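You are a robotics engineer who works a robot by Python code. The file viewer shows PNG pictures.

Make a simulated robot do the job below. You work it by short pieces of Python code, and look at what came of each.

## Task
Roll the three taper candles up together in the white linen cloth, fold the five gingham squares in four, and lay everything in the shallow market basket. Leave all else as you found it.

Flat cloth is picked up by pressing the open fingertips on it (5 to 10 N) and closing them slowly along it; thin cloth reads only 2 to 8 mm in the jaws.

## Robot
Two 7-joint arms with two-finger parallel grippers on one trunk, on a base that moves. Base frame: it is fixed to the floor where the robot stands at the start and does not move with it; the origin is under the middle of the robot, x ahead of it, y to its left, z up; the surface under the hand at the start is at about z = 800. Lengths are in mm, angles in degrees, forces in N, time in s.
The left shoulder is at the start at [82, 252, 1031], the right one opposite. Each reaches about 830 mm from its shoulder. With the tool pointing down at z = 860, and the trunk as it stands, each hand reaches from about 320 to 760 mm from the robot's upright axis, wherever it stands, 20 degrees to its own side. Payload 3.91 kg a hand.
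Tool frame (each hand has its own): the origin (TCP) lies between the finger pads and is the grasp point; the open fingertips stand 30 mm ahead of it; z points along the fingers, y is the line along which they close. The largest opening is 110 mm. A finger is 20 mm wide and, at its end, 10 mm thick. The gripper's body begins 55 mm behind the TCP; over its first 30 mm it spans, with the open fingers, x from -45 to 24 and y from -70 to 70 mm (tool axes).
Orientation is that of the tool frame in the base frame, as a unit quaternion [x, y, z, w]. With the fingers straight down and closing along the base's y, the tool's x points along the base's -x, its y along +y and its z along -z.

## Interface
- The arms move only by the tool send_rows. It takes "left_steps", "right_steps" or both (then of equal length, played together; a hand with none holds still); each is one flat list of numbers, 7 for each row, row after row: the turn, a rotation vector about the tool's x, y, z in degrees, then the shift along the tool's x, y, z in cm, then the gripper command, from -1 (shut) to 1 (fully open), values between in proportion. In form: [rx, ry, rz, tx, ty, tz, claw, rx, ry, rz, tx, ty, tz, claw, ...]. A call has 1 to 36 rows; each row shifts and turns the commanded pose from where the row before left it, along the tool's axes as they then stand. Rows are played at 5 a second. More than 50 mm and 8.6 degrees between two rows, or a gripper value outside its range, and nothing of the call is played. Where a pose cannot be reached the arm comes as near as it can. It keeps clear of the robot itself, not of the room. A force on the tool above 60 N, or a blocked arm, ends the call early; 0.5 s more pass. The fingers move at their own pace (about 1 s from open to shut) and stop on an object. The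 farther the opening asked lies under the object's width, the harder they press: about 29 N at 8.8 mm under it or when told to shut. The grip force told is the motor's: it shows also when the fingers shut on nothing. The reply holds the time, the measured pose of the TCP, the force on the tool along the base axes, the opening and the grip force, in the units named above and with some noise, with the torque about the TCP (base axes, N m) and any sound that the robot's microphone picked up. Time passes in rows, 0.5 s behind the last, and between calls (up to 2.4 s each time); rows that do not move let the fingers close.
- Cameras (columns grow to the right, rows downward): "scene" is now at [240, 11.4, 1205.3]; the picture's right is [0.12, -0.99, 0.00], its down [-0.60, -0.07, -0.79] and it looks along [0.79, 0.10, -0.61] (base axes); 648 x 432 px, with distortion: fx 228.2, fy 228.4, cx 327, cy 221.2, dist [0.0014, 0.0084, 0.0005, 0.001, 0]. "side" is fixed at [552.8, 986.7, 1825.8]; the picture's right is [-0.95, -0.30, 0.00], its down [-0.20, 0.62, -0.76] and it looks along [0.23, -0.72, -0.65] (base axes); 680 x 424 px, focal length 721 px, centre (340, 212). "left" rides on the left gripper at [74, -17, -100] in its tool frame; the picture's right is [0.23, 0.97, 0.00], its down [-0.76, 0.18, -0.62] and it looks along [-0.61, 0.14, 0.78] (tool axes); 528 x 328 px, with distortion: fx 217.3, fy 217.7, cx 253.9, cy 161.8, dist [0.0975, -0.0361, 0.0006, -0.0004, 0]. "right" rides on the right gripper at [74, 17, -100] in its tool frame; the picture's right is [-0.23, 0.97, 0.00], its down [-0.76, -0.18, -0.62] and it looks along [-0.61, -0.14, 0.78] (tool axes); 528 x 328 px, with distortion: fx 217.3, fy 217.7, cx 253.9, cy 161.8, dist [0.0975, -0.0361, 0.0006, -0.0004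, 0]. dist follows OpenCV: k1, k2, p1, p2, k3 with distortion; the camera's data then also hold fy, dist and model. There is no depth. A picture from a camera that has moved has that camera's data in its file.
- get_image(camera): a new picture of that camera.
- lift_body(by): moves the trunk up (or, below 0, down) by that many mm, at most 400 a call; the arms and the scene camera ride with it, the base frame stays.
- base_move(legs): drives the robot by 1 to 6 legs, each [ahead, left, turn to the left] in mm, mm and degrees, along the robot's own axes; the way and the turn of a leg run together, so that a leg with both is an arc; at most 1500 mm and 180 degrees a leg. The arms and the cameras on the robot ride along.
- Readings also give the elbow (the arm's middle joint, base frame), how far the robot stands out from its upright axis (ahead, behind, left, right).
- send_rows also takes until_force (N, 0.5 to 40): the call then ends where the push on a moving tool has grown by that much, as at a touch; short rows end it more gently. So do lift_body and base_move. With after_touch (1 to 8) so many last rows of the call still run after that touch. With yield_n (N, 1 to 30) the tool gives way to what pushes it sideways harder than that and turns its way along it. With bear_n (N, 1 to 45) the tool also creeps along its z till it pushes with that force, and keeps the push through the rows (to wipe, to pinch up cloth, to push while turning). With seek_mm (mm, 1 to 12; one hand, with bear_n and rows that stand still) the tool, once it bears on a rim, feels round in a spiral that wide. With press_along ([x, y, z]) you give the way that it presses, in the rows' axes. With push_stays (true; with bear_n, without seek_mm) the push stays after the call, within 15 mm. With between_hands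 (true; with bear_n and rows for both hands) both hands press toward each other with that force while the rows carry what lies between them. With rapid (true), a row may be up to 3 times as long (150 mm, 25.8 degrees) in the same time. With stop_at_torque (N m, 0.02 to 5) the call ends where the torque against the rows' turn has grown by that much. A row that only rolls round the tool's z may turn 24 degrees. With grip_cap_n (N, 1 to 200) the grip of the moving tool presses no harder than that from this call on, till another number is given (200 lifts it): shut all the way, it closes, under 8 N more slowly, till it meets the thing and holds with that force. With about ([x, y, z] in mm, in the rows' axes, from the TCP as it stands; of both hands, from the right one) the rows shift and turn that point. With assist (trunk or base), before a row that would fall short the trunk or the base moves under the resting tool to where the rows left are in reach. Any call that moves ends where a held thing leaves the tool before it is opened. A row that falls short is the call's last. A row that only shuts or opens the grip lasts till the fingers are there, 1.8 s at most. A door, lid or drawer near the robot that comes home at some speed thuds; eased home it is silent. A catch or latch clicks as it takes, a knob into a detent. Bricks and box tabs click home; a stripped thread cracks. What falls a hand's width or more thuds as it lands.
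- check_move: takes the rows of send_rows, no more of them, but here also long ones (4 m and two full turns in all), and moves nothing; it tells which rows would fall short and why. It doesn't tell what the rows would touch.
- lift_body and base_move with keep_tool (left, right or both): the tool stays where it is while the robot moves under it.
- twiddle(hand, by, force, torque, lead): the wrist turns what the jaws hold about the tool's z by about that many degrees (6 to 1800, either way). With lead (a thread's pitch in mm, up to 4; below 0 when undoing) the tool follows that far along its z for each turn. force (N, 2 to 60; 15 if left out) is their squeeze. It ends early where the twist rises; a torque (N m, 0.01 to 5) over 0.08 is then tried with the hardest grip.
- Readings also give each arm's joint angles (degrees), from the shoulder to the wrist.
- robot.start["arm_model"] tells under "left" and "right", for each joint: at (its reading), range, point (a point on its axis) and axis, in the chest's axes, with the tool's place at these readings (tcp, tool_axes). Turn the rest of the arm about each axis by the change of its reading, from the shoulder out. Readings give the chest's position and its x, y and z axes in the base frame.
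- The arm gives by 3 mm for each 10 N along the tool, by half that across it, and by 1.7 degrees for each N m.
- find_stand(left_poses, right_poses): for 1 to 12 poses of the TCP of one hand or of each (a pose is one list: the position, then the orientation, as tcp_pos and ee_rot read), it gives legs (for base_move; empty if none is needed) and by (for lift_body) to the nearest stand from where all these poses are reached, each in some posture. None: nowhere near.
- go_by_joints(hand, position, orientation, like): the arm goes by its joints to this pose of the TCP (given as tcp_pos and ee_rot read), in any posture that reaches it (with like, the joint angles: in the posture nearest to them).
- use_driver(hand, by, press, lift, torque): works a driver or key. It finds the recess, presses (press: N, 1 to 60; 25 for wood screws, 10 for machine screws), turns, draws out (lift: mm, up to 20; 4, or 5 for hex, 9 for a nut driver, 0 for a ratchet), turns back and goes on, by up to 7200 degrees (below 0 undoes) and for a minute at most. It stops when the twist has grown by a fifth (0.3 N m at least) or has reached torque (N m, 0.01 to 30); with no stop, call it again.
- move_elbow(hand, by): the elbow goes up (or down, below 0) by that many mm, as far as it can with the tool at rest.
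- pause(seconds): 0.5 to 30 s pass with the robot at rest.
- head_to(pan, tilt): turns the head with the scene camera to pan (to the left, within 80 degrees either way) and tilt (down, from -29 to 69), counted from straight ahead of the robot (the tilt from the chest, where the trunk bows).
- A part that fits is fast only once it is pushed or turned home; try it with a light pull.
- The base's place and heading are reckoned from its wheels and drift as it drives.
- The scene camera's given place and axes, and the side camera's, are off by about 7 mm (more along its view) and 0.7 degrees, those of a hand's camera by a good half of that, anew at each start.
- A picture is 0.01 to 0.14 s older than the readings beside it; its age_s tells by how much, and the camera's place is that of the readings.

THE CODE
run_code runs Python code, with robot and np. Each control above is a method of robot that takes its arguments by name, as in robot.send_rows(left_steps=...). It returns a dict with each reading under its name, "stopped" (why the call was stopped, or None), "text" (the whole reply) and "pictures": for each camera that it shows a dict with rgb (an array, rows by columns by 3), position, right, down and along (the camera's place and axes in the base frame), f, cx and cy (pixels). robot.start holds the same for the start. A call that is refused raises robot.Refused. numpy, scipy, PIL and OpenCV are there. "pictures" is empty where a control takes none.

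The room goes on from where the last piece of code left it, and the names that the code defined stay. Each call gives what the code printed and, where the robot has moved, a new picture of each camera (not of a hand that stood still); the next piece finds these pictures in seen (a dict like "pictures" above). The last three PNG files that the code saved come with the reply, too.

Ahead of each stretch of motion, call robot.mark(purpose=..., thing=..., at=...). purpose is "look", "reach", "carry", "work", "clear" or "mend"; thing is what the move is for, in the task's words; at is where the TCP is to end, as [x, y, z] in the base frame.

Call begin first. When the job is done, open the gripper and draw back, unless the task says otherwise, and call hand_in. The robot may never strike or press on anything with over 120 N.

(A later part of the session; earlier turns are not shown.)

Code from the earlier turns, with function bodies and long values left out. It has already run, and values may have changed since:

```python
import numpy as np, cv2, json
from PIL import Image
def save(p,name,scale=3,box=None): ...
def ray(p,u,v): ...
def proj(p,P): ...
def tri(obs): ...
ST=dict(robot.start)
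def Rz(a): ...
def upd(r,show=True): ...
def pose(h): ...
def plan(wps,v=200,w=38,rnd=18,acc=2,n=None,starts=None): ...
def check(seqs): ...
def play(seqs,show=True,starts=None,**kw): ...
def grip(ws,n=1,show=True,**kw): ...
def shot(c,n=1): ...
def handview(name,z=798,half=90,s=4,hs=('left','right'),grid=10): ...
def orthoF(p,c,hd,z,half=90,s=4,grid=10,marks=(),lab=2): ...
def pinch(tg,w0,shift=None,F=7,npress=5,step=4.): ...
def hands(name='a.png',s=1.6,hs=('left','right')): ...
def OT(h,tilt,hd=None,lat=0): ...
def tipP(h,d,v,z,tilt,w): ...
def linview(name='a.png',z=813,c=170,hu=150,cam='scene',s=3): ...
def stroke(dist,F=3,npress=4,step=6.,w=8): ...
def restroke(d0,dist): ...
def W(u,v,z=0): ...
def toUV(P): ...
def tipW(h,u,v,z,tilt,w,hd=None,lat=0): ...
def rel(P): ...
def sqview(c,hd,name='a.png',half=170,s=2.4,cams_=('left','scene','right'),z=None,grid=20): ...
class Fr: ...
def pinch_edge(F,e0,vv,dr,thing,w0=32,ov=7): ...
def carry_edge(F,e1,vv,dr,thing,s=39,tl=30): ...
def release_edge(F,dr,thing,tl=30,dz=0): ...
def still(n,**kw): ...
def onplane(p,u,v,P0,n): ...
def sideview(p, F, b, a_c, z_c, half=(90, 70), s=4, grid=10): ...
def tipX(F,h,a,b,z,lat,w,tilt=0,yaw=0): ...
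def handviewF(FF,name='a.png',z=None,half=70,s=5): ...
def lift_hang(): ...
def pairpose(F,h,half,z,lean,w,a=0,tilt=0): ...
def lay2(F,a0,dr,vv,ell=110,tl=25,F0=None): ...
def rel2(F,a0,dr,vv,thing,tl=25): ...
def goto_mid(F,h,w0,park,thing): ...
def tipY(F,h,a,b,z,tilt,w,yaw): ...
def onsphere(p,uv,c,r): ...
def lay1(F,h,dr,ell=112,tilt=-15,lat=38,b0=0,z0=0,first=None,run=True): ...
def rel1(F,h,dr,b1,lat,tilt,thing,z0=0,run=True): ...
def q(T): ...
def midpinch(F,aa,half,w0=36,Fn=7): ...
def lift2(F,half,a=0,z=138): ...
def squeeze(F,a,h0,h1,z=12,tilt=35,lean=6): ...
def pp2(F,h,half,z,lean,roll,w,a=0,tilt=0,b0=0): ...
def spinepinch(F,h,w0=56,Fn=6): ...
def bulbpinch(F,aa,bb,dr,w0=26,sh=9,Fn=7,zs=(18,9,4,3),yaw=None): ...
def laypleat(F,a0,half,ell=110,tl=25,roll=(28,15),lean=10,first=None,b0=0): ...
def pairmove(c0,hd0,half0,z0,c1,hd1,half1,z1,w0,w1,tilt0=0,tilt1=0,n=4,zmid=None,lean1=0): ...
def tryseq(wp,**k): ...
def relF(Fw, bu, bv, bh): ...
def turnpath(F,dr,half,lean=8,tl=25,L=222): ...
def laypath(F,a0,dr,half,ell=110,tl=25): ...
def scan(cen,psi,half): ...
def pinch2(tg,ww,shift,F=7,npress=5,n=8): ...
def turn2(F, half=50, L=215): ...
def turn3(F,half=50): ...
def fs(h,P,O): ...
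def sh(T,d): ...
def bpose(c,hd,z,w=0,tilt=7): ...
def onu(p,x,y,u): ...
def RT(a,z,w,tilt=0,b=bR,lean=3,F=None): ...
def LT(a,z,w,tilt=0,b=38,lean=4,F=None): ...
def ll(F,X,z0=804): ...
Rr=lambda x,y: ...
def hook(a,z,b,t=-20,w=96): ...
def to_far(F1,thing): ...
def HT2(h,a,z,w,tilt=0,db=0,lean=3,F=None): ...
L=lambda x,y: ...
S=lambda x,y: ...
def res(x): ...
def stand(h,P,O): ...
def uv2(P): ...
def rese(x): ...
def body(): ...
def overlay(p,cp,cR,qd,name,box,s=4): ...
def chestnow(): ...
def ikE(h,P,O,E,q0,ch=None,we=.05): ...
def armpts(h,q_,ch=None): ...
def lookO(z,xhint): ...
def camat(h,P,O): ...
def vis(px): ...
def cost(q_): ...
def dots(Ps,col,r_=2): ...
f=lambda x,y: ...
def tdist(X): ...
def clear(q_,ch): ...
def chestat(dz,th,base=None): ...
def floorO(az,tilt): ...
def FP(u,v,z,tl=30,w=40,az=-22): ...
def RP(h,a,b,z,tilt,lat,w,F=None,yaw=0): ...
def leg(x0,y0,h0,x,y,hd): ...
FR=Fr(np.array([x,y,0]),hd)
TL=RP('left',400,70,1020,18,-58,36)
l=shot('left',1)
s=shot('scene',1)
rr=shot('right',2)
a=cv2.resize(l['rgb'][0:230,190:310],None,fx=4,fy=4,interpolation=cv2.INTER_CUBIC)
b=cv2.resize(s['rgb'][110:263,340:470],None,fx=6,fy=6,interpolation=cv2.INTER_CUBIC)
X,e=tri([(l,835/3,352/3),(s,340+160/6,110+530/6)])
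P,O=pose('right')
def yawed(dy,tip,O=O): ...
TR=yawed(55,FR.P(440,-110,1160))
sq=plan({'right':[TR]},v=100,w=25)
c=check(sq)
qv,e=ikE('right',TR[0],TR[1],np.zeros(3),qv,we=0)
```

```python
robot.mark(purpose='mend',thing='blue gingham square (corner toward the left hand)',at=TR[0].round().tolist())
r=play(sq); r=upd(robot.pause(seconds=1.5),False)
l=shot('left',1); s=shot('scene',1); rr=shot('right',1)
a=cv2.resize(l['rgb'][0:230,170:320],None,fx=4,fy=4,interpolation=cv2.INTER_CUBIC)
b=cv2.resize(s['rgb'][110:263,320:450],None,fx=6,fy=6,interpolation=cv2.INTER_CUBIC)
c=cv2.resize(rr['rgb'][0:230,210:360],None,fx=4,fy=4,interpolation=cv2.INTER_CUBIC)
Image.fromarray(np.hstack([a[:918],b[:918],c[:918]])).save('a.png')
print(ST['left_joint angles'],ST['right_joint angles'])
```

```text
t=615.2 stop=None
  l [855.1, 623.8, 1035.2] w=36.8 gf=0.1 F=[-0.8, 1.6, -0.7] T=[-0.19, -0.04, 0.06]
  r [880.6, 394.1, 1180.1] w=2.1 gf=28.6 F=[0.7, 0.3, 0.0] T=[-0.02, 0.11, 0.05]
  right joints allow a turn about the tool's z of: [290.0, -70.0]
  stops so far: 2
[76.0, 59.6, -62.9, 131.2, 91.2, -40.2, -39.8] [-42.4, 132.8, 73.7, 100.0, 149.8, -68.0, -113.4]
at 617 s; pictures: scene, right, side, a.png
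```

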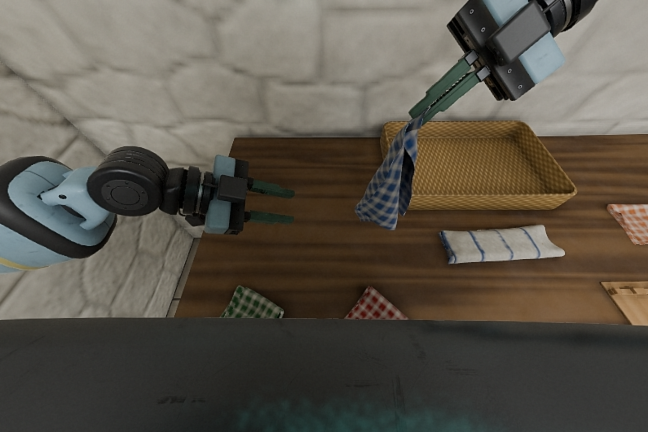

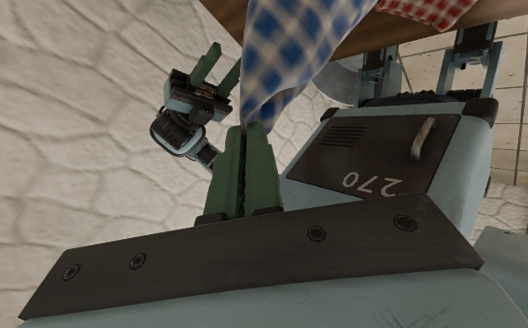

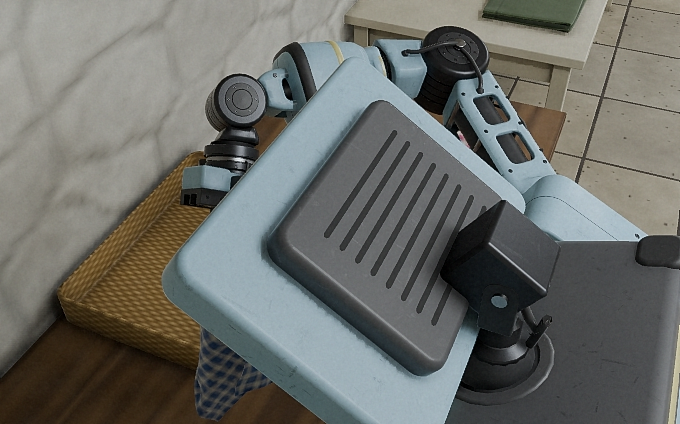

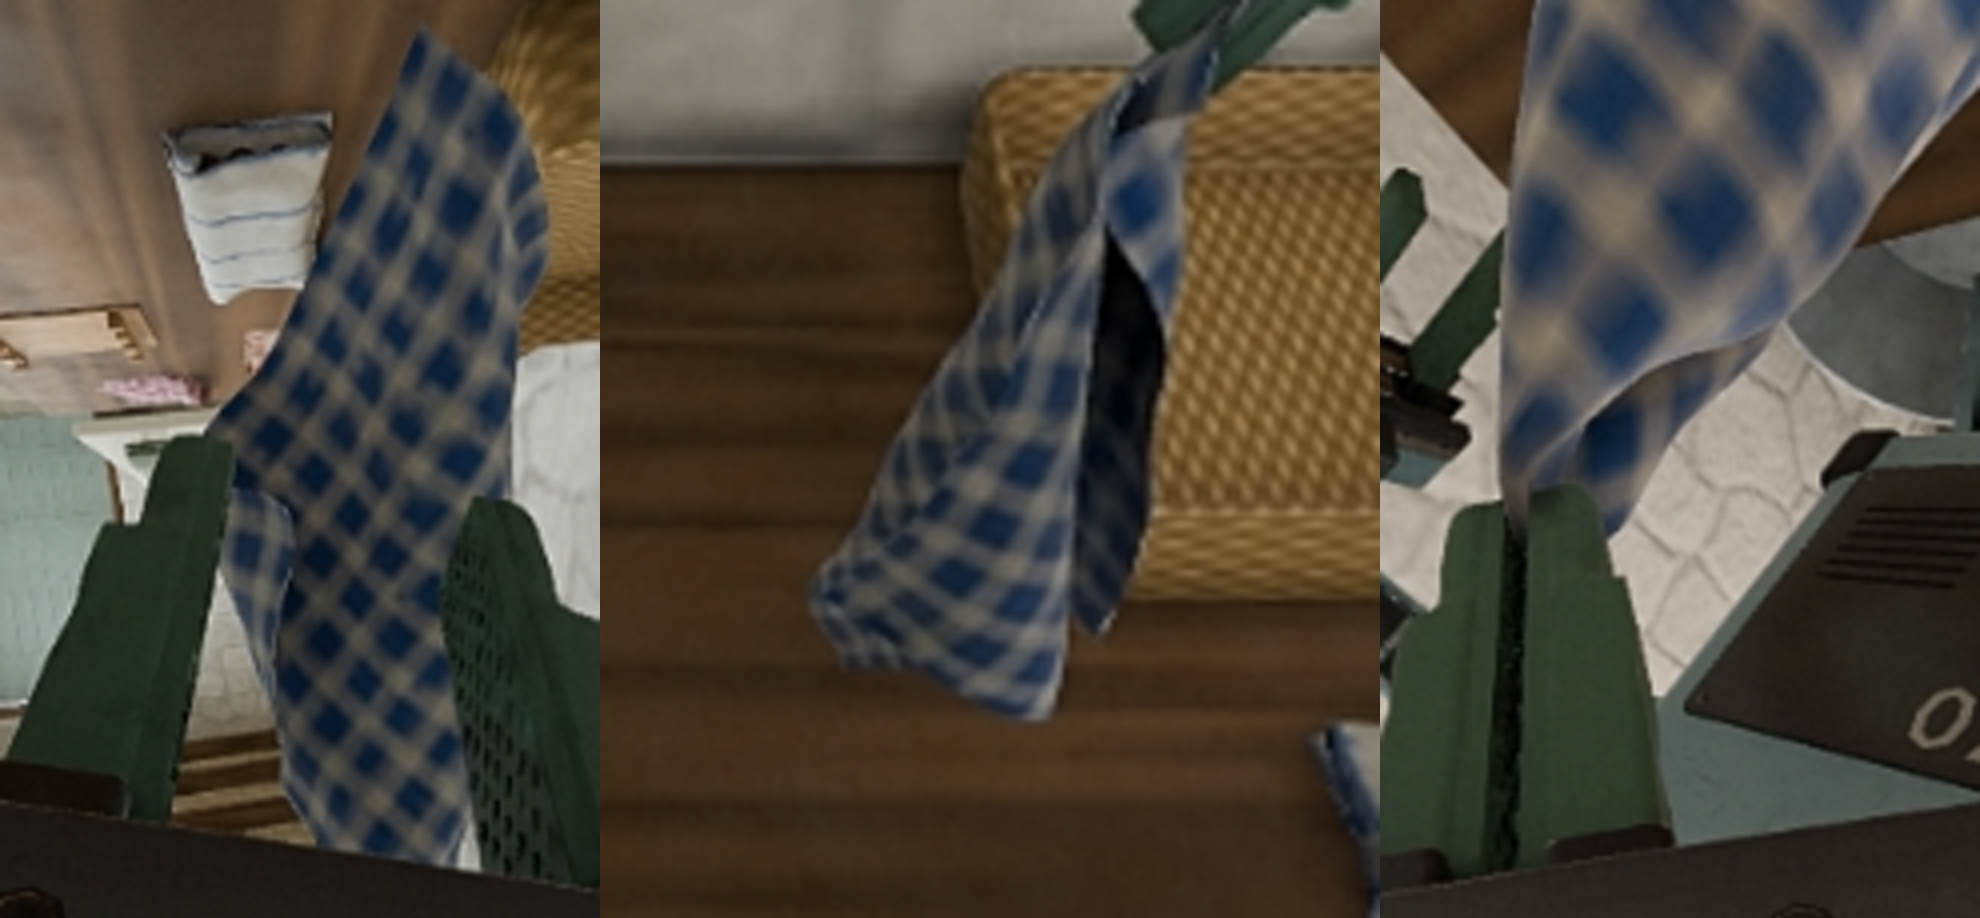

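```python
l=shot('left',2); s=shot('scene',4)
def epi(pa,uv,pb,im,box,sc,zr=(150,420),col=(255,0,255)):
    o,d=ray(pa,*uv); 
    for t in np.arange(*zr,10):
        q_=(proj(pb,o+d*t)[0]+.5-box[:2])*sc
        cv2.circle(im,(int(q_[0]),int(q_[1])),2 if t%50 else 4,col,-1)
box=np.array([340,140,430,240]); b=cv2.resize(np.clip(s['rgb'][140:240,340:430]*1.4,0,255).astype(np.uint8),None,fx=9,fy=9,interpolation=cv2.INTER_CUBIC)
a=cv2.resize(np.clip(l['rgb'][90:190,200:290]*1.4,0,255).astype(np.uint8),None,fx=9,fy=9,interpolation=cv2.INTER_CUBIC)
uvB=(170+292/4-.5,510/4-.5)
epi(l,uvB,s,b,box,9)
cv2.circle(a,(int((uvB[0]+.5-200)*9),int((uvB[1]+.5-90)*9)),3,(255,0,255),-1)
Image.fromarray(np.hstack([a,b])).save('a.png')
o,d=ray(l,*uvB); print([(t,ll(FR,o+d*t,0).tolist()) for t in (200,230,260)])
P,O=pose('right'); tipR=P+O[:,2]*30; print(ll(FR,tipR,0))
```

```text
[(200, [396.9, 11.7, 1015.3]), (230, [399.2, -18.2, 1014.6]), (260, [401.4, -48.1, 1013.8])]
[ 440.  -109.6 1159.5]
at 617 s; pictures: a.png
```

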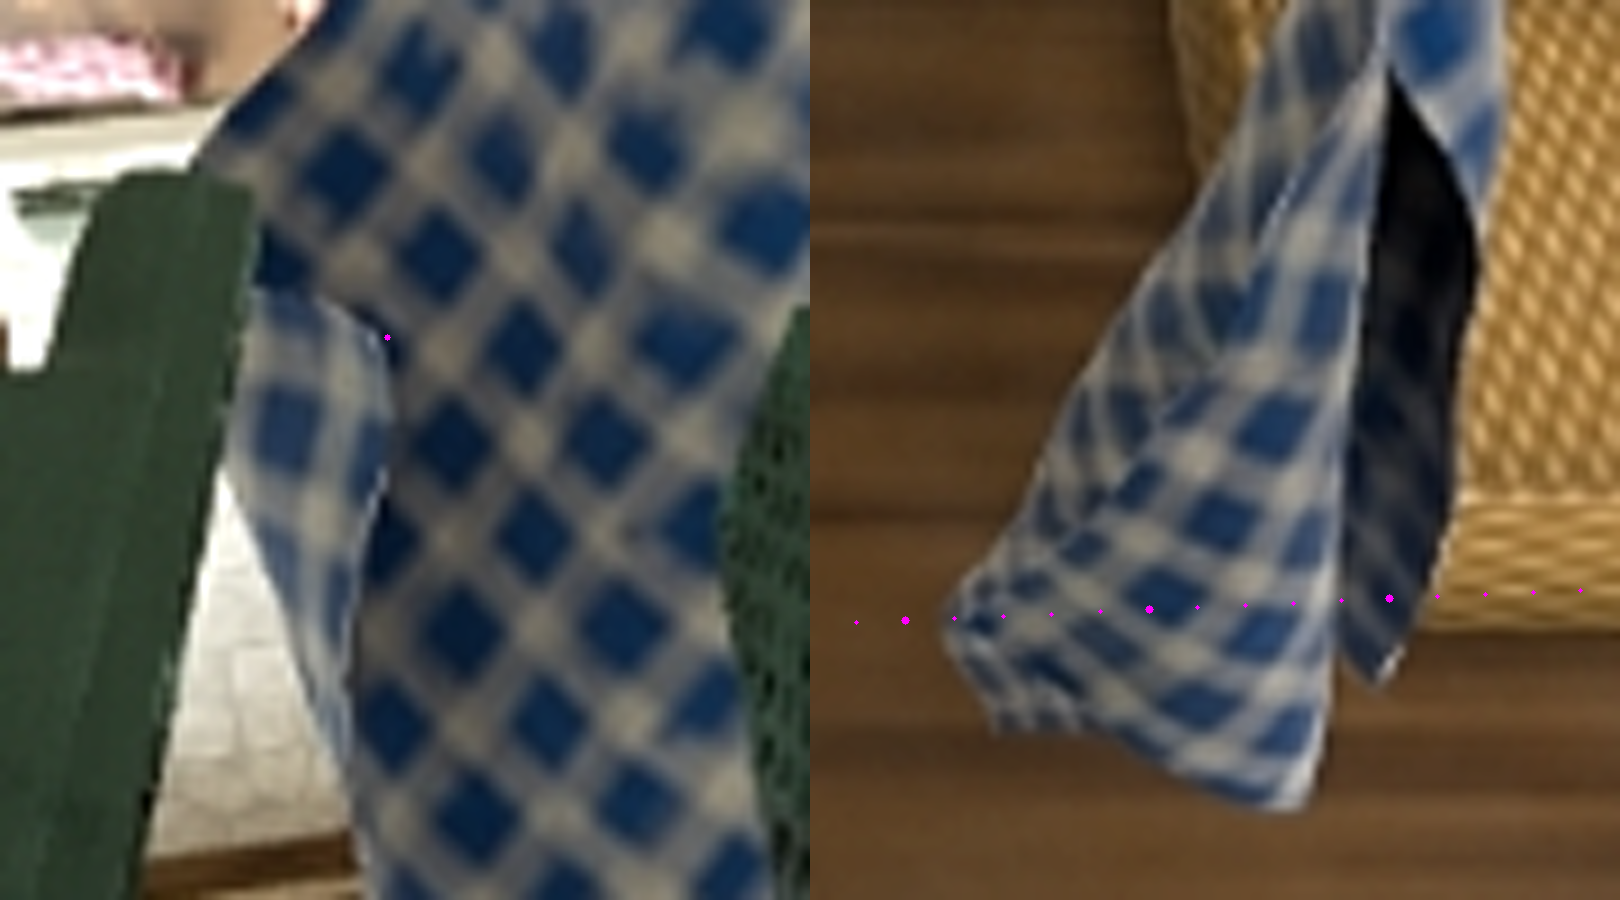

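```python
l0=l; OB=OT('left',0,FR.hd-16,-68)
Bc=FR.P(397,-10,1017)
tp=Bc-OB[:,2]*48+np.array([0,0,4])
TL=(tp-OB[:,2]*30,OB,36)
robot.mark(purpose='reach',thing='blue gingham square (corner)',at=(Bc-OB[:,2]*16).round().tolist())
sq=plan({'left':[TL]},v=100,w=30); c=check(sq); print(len(sq['left']),c)
if 'every row' in c: r=play(sq)
l=shot('left',2); s=shot('scene',3)
a=cv2.resize(np.clip(l['rgb'][30:180,180:315]*1.4,0,255).astype(np.uint8),None,fx=6,fy=6,interpolation=cv2.INTER_CUBIC)
b=cv2.resize(np.clip(s['rgb'][140:240,310:410]*1.4,0,255).astype(np.uint8),None,fx=9,fy=9,interpolation=cv2.INTER_CUBIC)
epi(l0,uvB,l,a,np.array([180,30,0,0]),6,(180,300))
Image.fromarray(np.hstack([a,b])).save('a.png')
```

```text
6 every row is in reach
t=618.4 stop=None
  l [872.1, 585.6, 1050.5] w=36.8 gf=0.1 F=[-0.3, 1.4, -0.4] T=[-0.12, 0.04, 0.08]
  r [880.7, 394.1, 1180.2] w=2.1 gf=28.2 F=[0.4, 0.0, 0.3] T=[-0.03, 0.09, 0.02]
  left joints allow a turn about the tool's z of: [120.0, -260.0]
  stops so far: 2
at 618 s; pictures: scene, left, side, a.png
```

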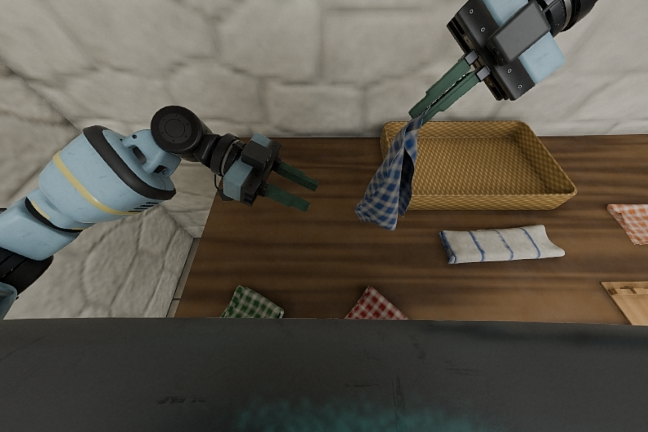

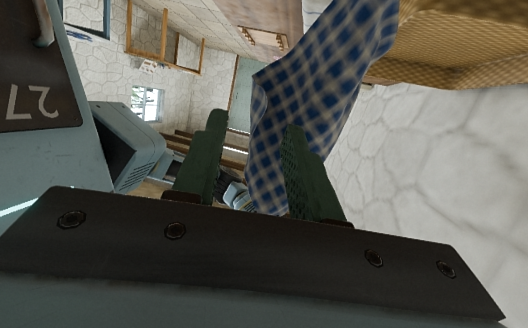

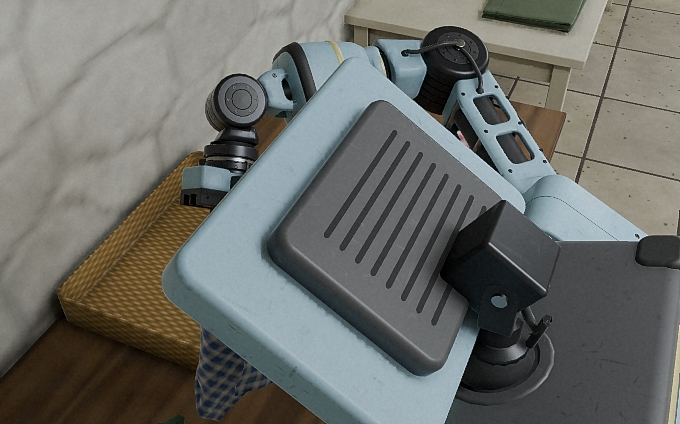

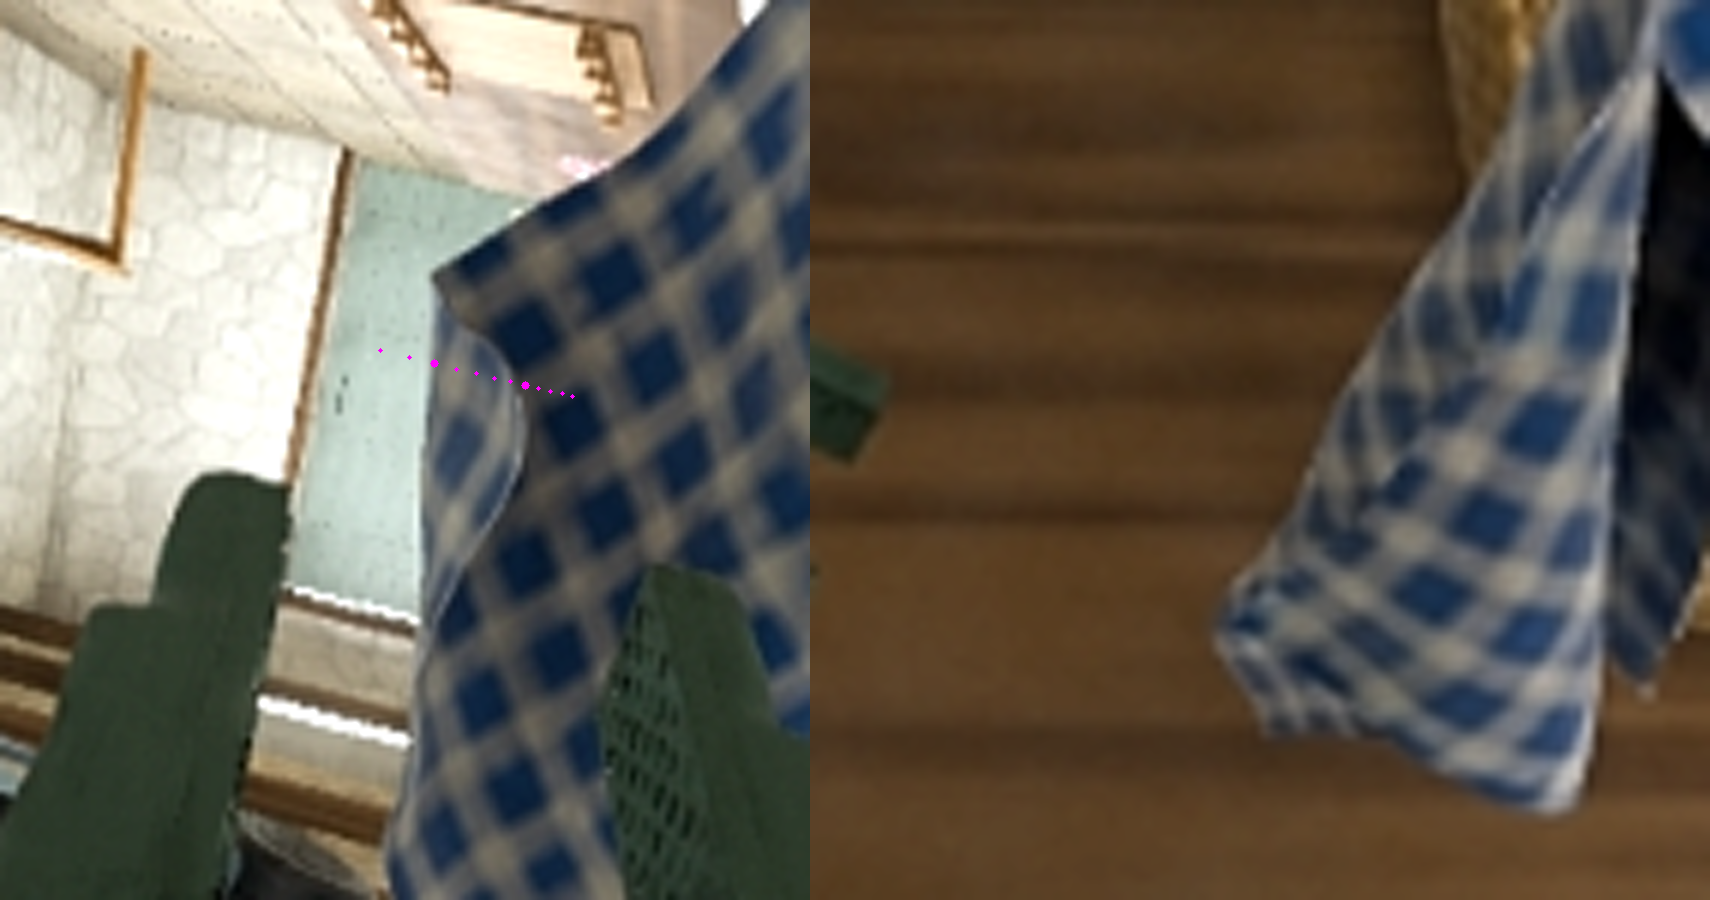

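```python
X,e=tri([(l0,*uvB),(l,180+521/6-.5,30+392/6-.5)]); print(ll(FR,X,0),e)
Bc=FR.P(399,-28,1014.5)
tp=Bc+OB[:,2]*14+np.array([0,0,6])-OB[:,1]*2
TL=(tp-OB[:,2]*30,OB,28)
sq=plan({'left':[TL]},v=70,w=30); r=play(sq)
l1=l; l=shot('left',2); s=shot('scene',3)
a=cv2.resize(np.clip(l['rgb'][50:200,180:315]*1.4,0,255).astype(np.uint8),None,fx=6,fy=6,interpolation=cv2.INTER_CUBIC)
b=cv2.resize(np.clip(s['rgb'][140:240,310:410]*1.4,0,255).astype(np.uint8),None,fx=9,fy=9,interpolation=cv2.INTER_CUBIC)
epi(l0,uvB,l,a,np.array([180,50,0,0]),6,(200,300))
Image.fromarray(np.hstack([a,b])).save('a.png')
```

```text
[ 400.5  -36.2 1014.7] [0.5368465708304085, 0.5368465708303599]
t=620.2 stop=None
  l [848.7, 515.7, 1026.2] w=28.2 gf=0.2 F=[-0.1, 1.6, -0.5] T=[-0.14, 0.05, 0.06]
  r [880.7, 394.1, 1180.2] w=2.1 gf=28.3 F=[0.4, 0.0, 0.0] T=[0.01, 0.09, 0.02]
  left joints allow a turn about the tool's z of: [120.0, -260.0]
  stops so far: 2
at 620 s; pictures: scene, left, side, a.png
```

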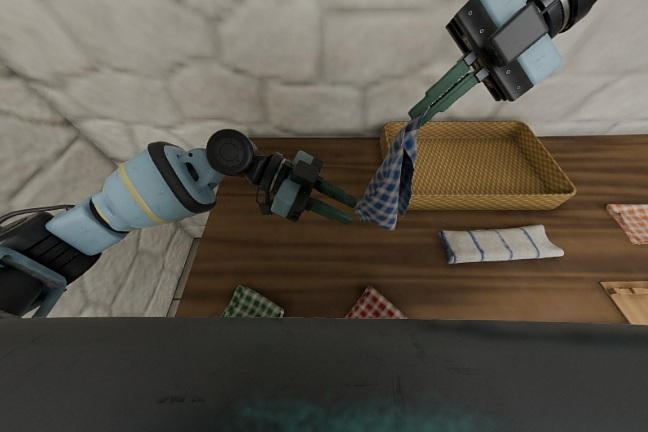

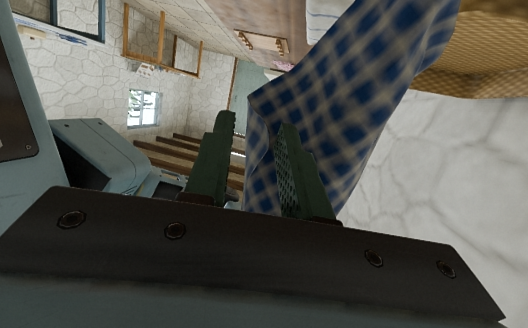

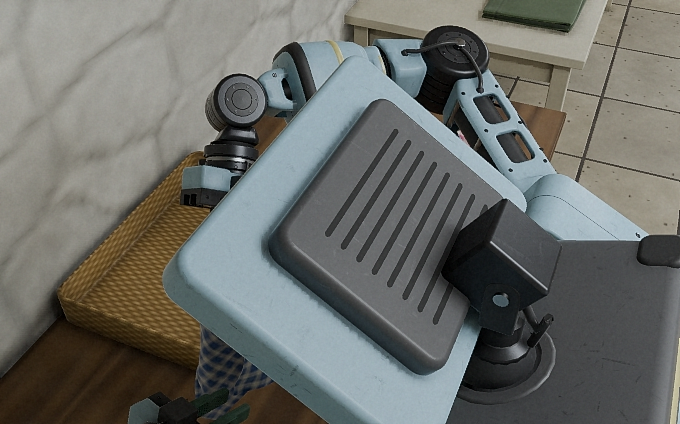

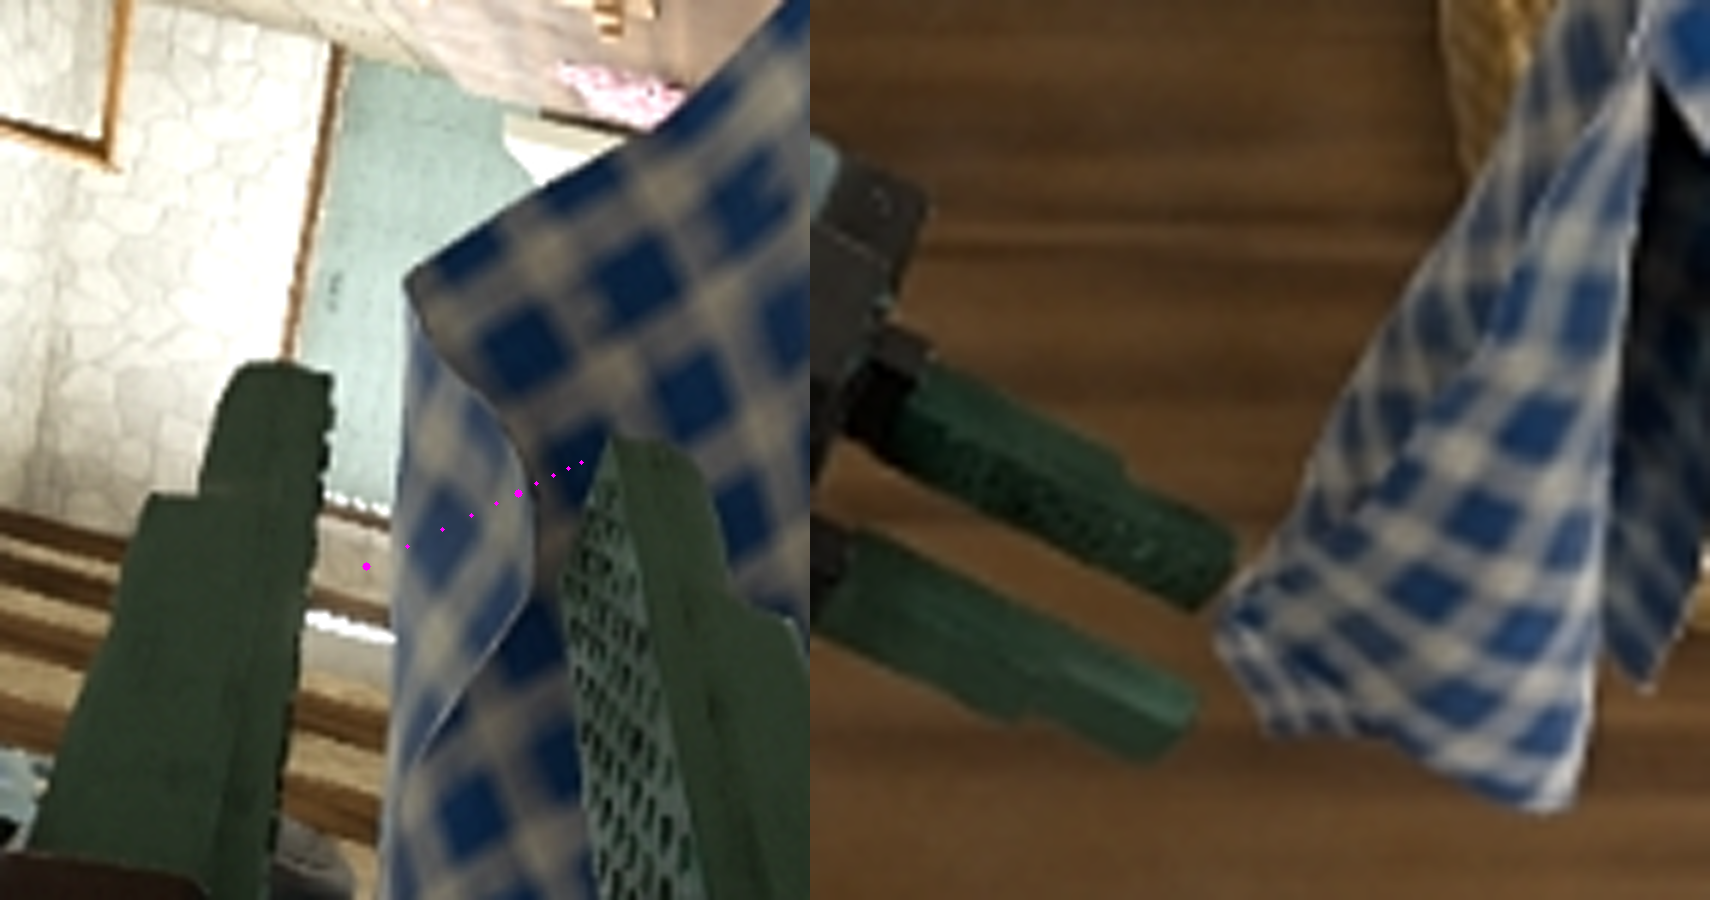

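```python
X,e=tri([(l0,*uvB),(l1,180+521/6-.5,30+392/6-.5),(l,180+530/6-.5,50+500/6-.5),(s,310+(1250-810)/9-.5,140+590/9-.5)]); print(ll(FR,X,0),e)
P,O=pose('left'); print('in tool',(O.T@(X-P)).round(1))
Bc=X
tp=Bc+OB[:,2]*15+np.array([0,0,7])-OB[:,1]*2
TL=(tp-OB[:,2]*30,OB,24); print((O.T@(TL[0]-P)).round(1))
sq=plan({'left':[TL]},v=60,w=30); r=play(sq)
l2=l; l=shot('left',2); s=shot('scene',3)
a=cv2.resize(np.clip(l['rgb'][50:200,180:315]*1.4,0,255).astype(np.uint8),None,fx=6,fy=6,interpolation=cv2.INTER_CUBIC)
b=cv2.resize(np.clip(s['rgb'][140:240,310:410]*1.4,0,255).astype(np.uint8),None,fx=9,fy=9,interpolation=cv2.INTER_CUBIC)
epi(l0,uvB,l,a,np.array([180,50,0,0]),6,(200,300))
Image.fromarray(np.hstack([a,b])).save('a.png')
```

```text
[ 401.4  -52.4 1015.9] [2.2076251585155786, 3.4360709990749054, 0.8807537633225783, 4.676032966850074]
in tool [-4.9 11.  39.1]
[-11.3   9.   21.5]
t=621.4 stop=None
  l [848.0, 489.7, 1028.5] w=25.1 gf=0.0 F=[-0.2, 1.7, -0.5] T=[-0.13, 0.04, 0.09]
  r [880.7, 394.0, 1180.2] w=2.1 gf=29.4 F=[0.5, -0.1, 0.0] T=[0.01, 0.1, 0.03]
  left joints allow a turn about the tool's z of: [120.0, -260.0]
  stops so far: 2
at 621 s; pictures: scene, left, side, a.png
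```

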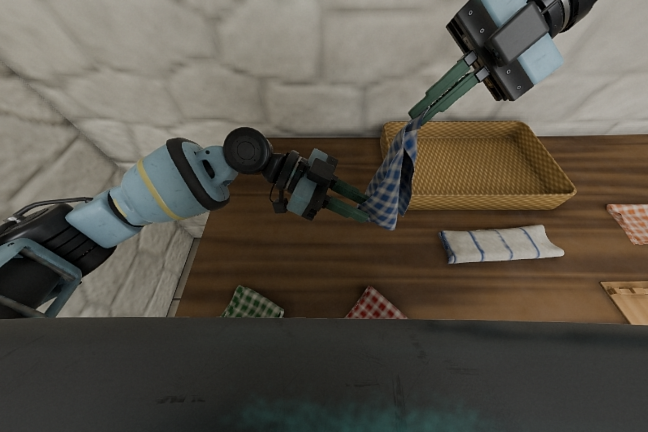

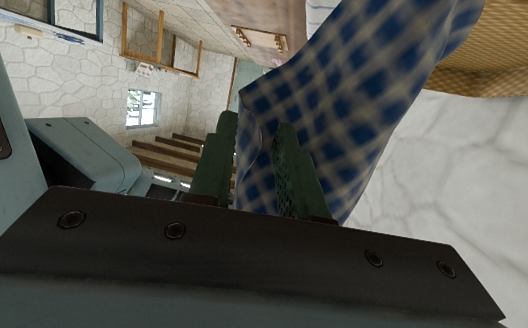

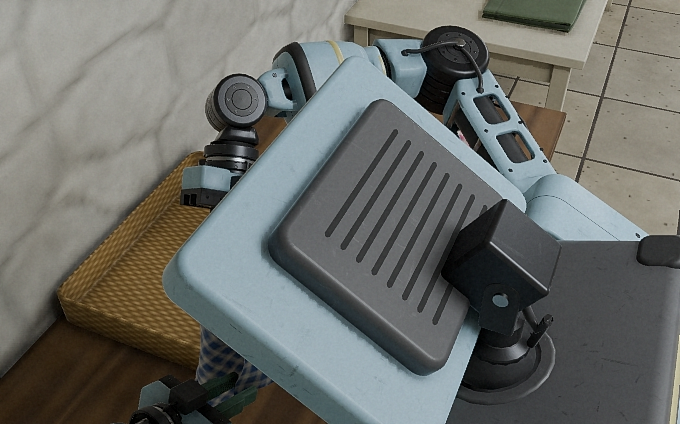

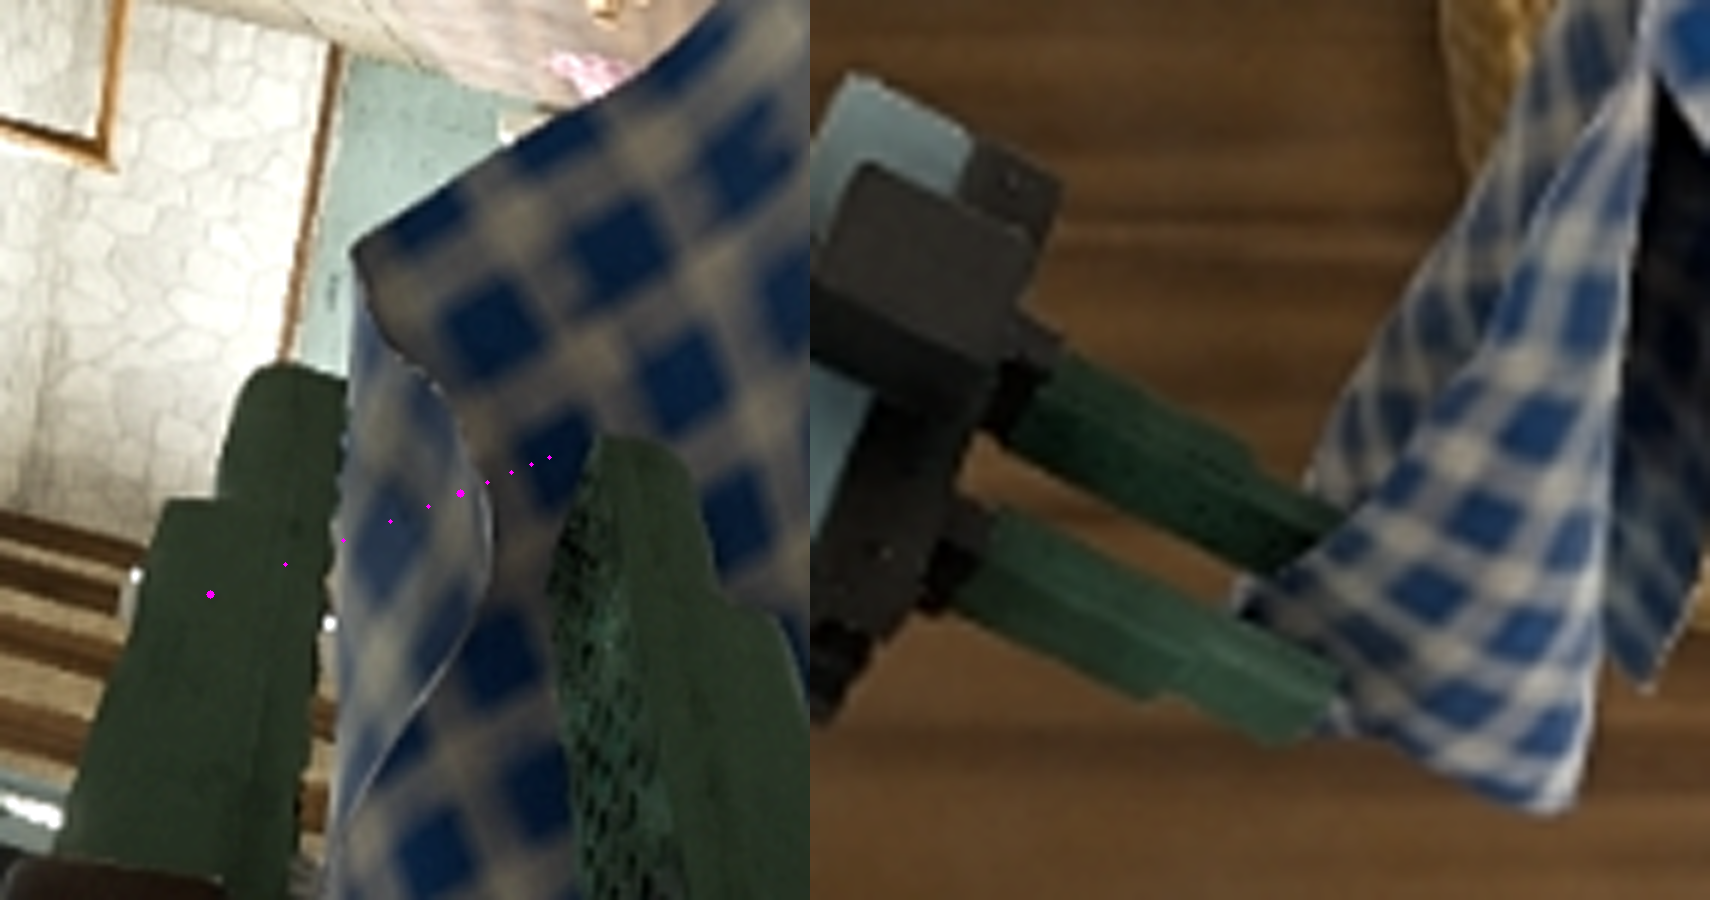

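```python
r=grip({'left':[12,0,0]})
TL=RP('left',425,10,1165,10,-15,0); TR=RP('right',435,-105,1068,10,52,0)
sq=plan({'left':[TL],'right':[TR]},v=110,w=28); c=check(sq); print(len(sq['left']),c)
print([round(np.linalg.norm((a[0]+a[1][:,2]*30)-(b[0]+b[1][:,2]*30))) for a,b in zip(sq['left'],sq['right'])])
hands('a.png',1.6)
```

```text
t=622.6 stop=None
  l [848.1, 489.9, 1028.4] w=1.8 gf=29.2 F=[0.0, 1.5, -0.4] T=[-0.12, 0.04, 0.07]
  r [880.7, 393.9, 1180.1] w=2.1 gf=29.2 F=[0.4, -0.1, 0.0] T=[0.01, 0.09, 0.03]
  left_mean force: [-0.12, 1.55, -0.4]
  right_mean force: [0.36, -0.12, 0.04]
  left joints allow a turn about the tool's z of: [120.0, -260.0]
  stops so far: 2
12 every row is in reach
[147, 130, 114, 100, 89, 85, 86, 94, 107, 124, 142, 151]
at 623 s; pictures: scene, left, side, a.png
```

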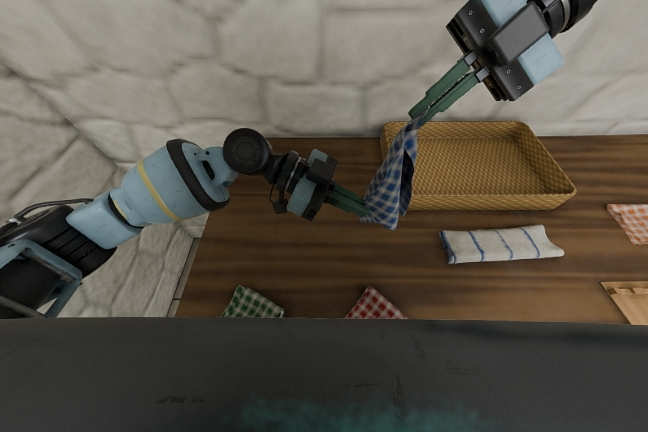

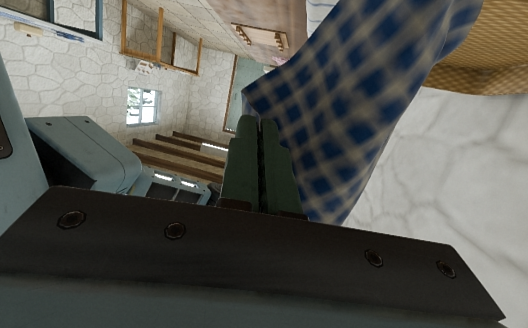

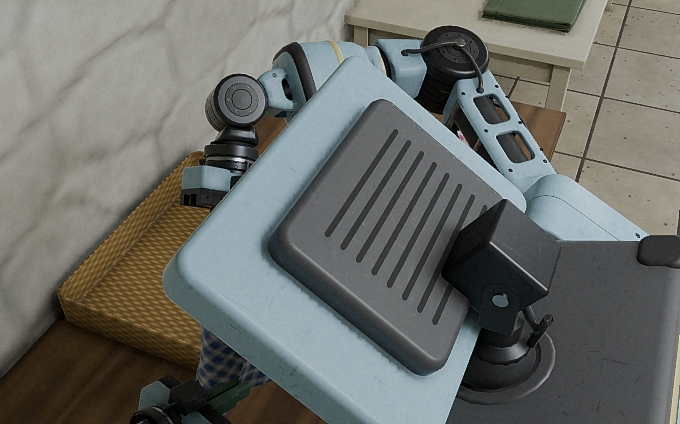

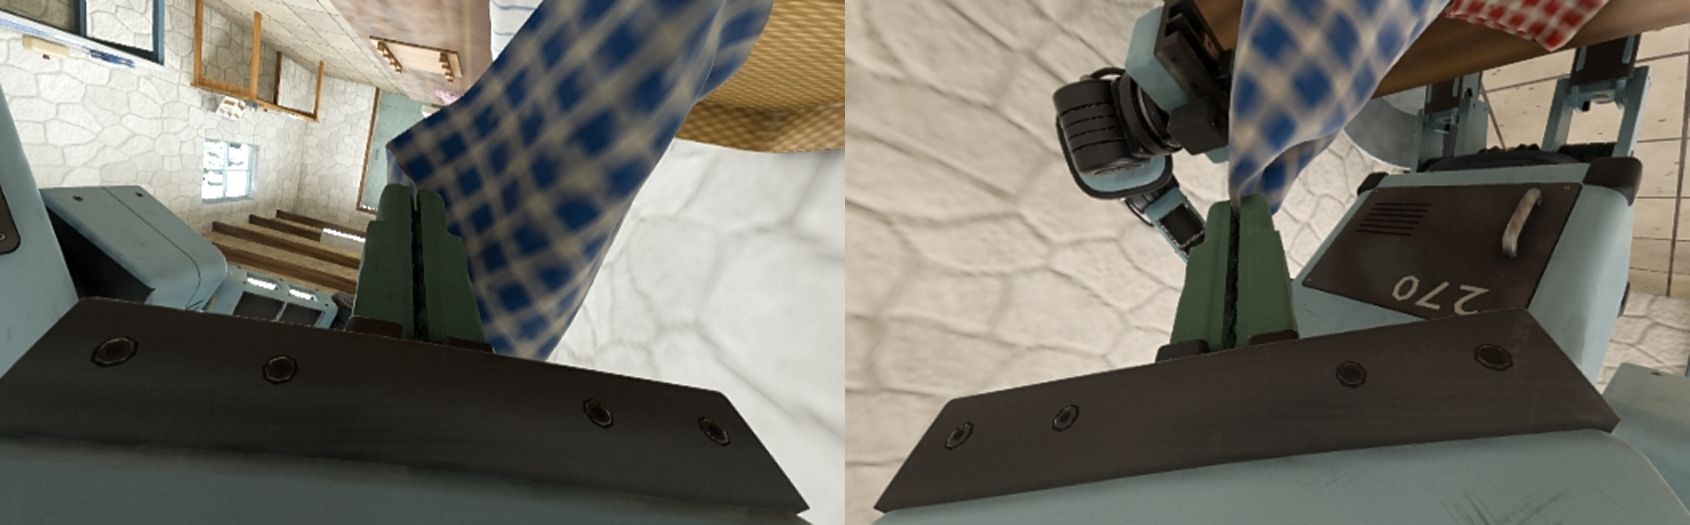

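```python
robot.mark(purpose='mend',thing='blue gingham square (hang it by its corner)',at=TL[0].round().tolist())
r=play(sq); print(ST['right_joint angles'],ll(FR,np.array(ST['right_elbow']),0))
s=shot('scene',2); save(s,'s.png',5,(260,90,460,260))
```

```text
t=625.5 stop=None
  l [869.2, 543.4, 1194.4] w=1.8 gf=28.6 F=[-0.9, -0.1, -0.2] T=[0.02, -0.08, -0.01]
  r [865.7, 396.8, 1087.3] w=2.2 gf=29.0 F=[0.6, 0.6, 0.2] T=[-0.06, 0.1, 0.08]
  left joints allow a turn about the tool's z of: [170.0, -180.0]
  right joints allow a turn about the tool's z of: [250.0, -120.0]
  stops so far: 2
[-37.1, 124.8, 52.0, 121.4, 142.3, -28.8, -65.7] [ 230.4 -512.7 1291.1]
at 626 s; pictures: scene, right, left, side, s.png
```

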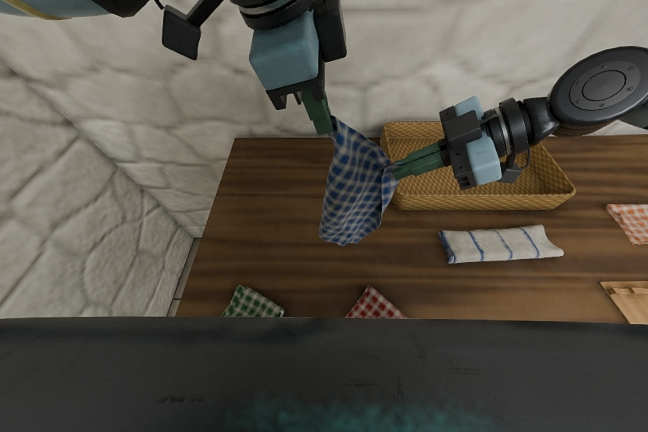

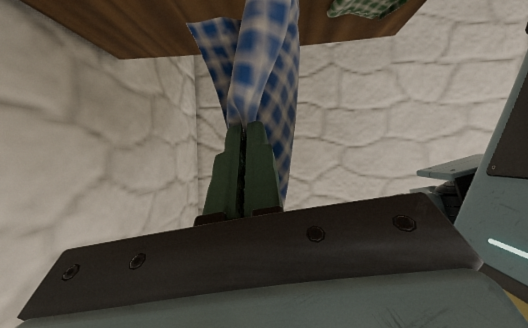

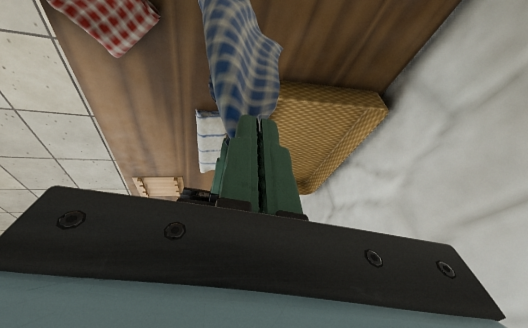

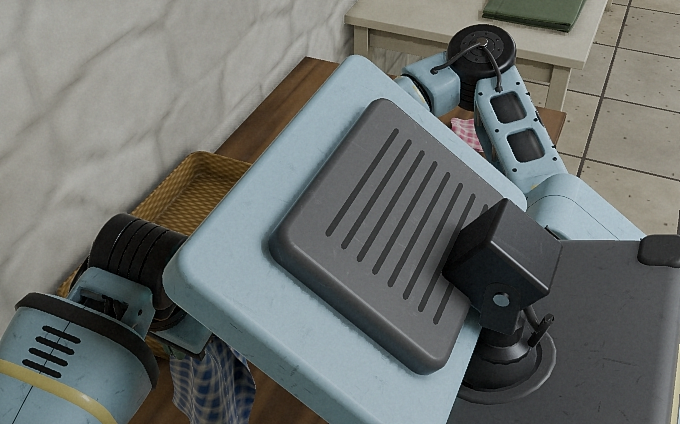

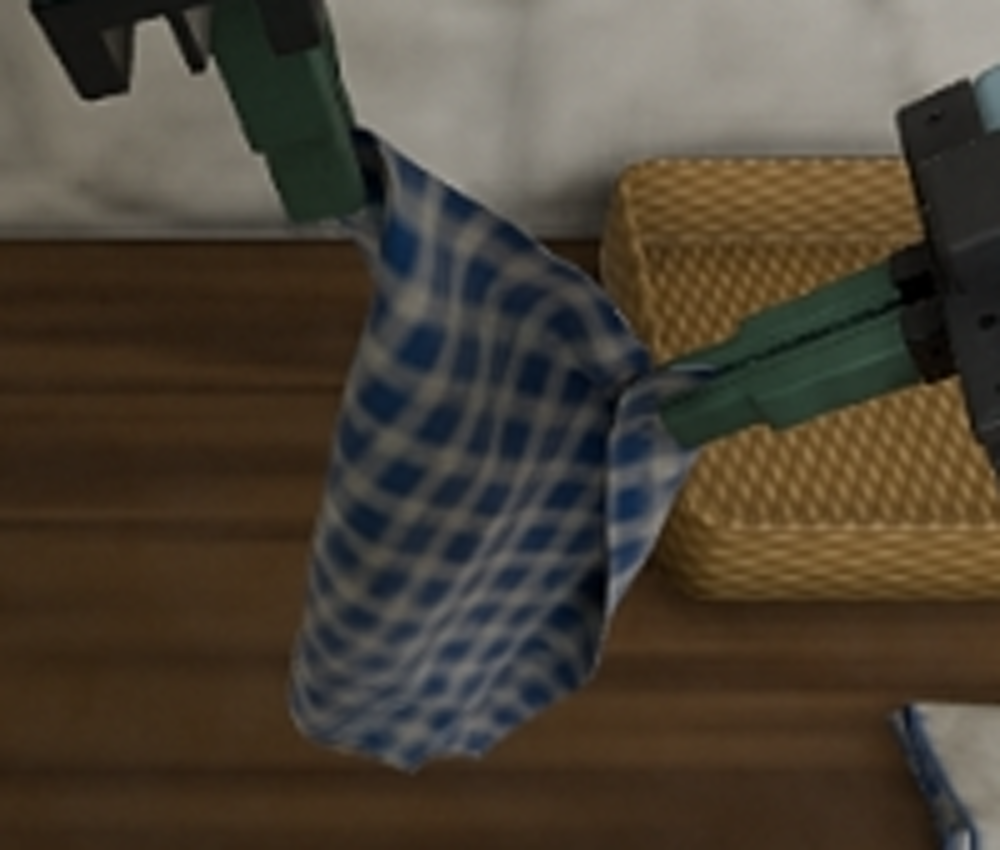

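```python
TR1=RP('right',435,-105,1068,10,52,22); TR2=RP('right',432,-170,1040,8,58,36); TR3=RP('right',428,-165,985,6,64,36)
robot.mark(purpose='reach',thing='blue gingham square (neighbouring corner)',at=TR3[0].round().tolist())
sq=plan({'right':[TR2,TR3]},v=110,w=28); sq['right']=[(*pose('right'),14),(*pose('right'),28)]+[(a,b,max(c,30)) for a,b,c in sq['right']]
c=check(sq); print(c); r=play(sq); r=upd(robot.pause(seconds=2),False)
s=shot('scene',1); rr=shot('right',1); l=shot('left',1)
a=cv2.resize(np.clip(rr['rgb'][0:225,150:330]*1.3,0,255).astype(np.uint8),None,fx=4,fy=4,interpolation=cv2.INTER_CUBIC)
b=cv2.resize(np.clip(s['rgb'][110:260,290:440]*1.3,0,255).astype(np.uint8),None,fx=6,fy=6,interpolation=cv2.INTER_CUBIC)
Image.fromarray(np.hstack([a,b])).save('a.png')
```

```text
every row is in reach
t=628.8 stop=None
  l [869.5, 543.4, 1194.2] w=1.8 gf=29.0 F=[-0.9, 0.0, -0.5] T=[0.01, -0.1, 0.0]
  r [853.8, 335.4, 997.4] w=36.2 gf=0.0 F=[0.3, 0.1, -0.1] T=[0.03, 0.07, 0.04]
  right joints allow a turn about the tool's z of: [270.0, -70.0]
  stops so far: 2
at 631 s; pictures: scene, right, side, a.png
```

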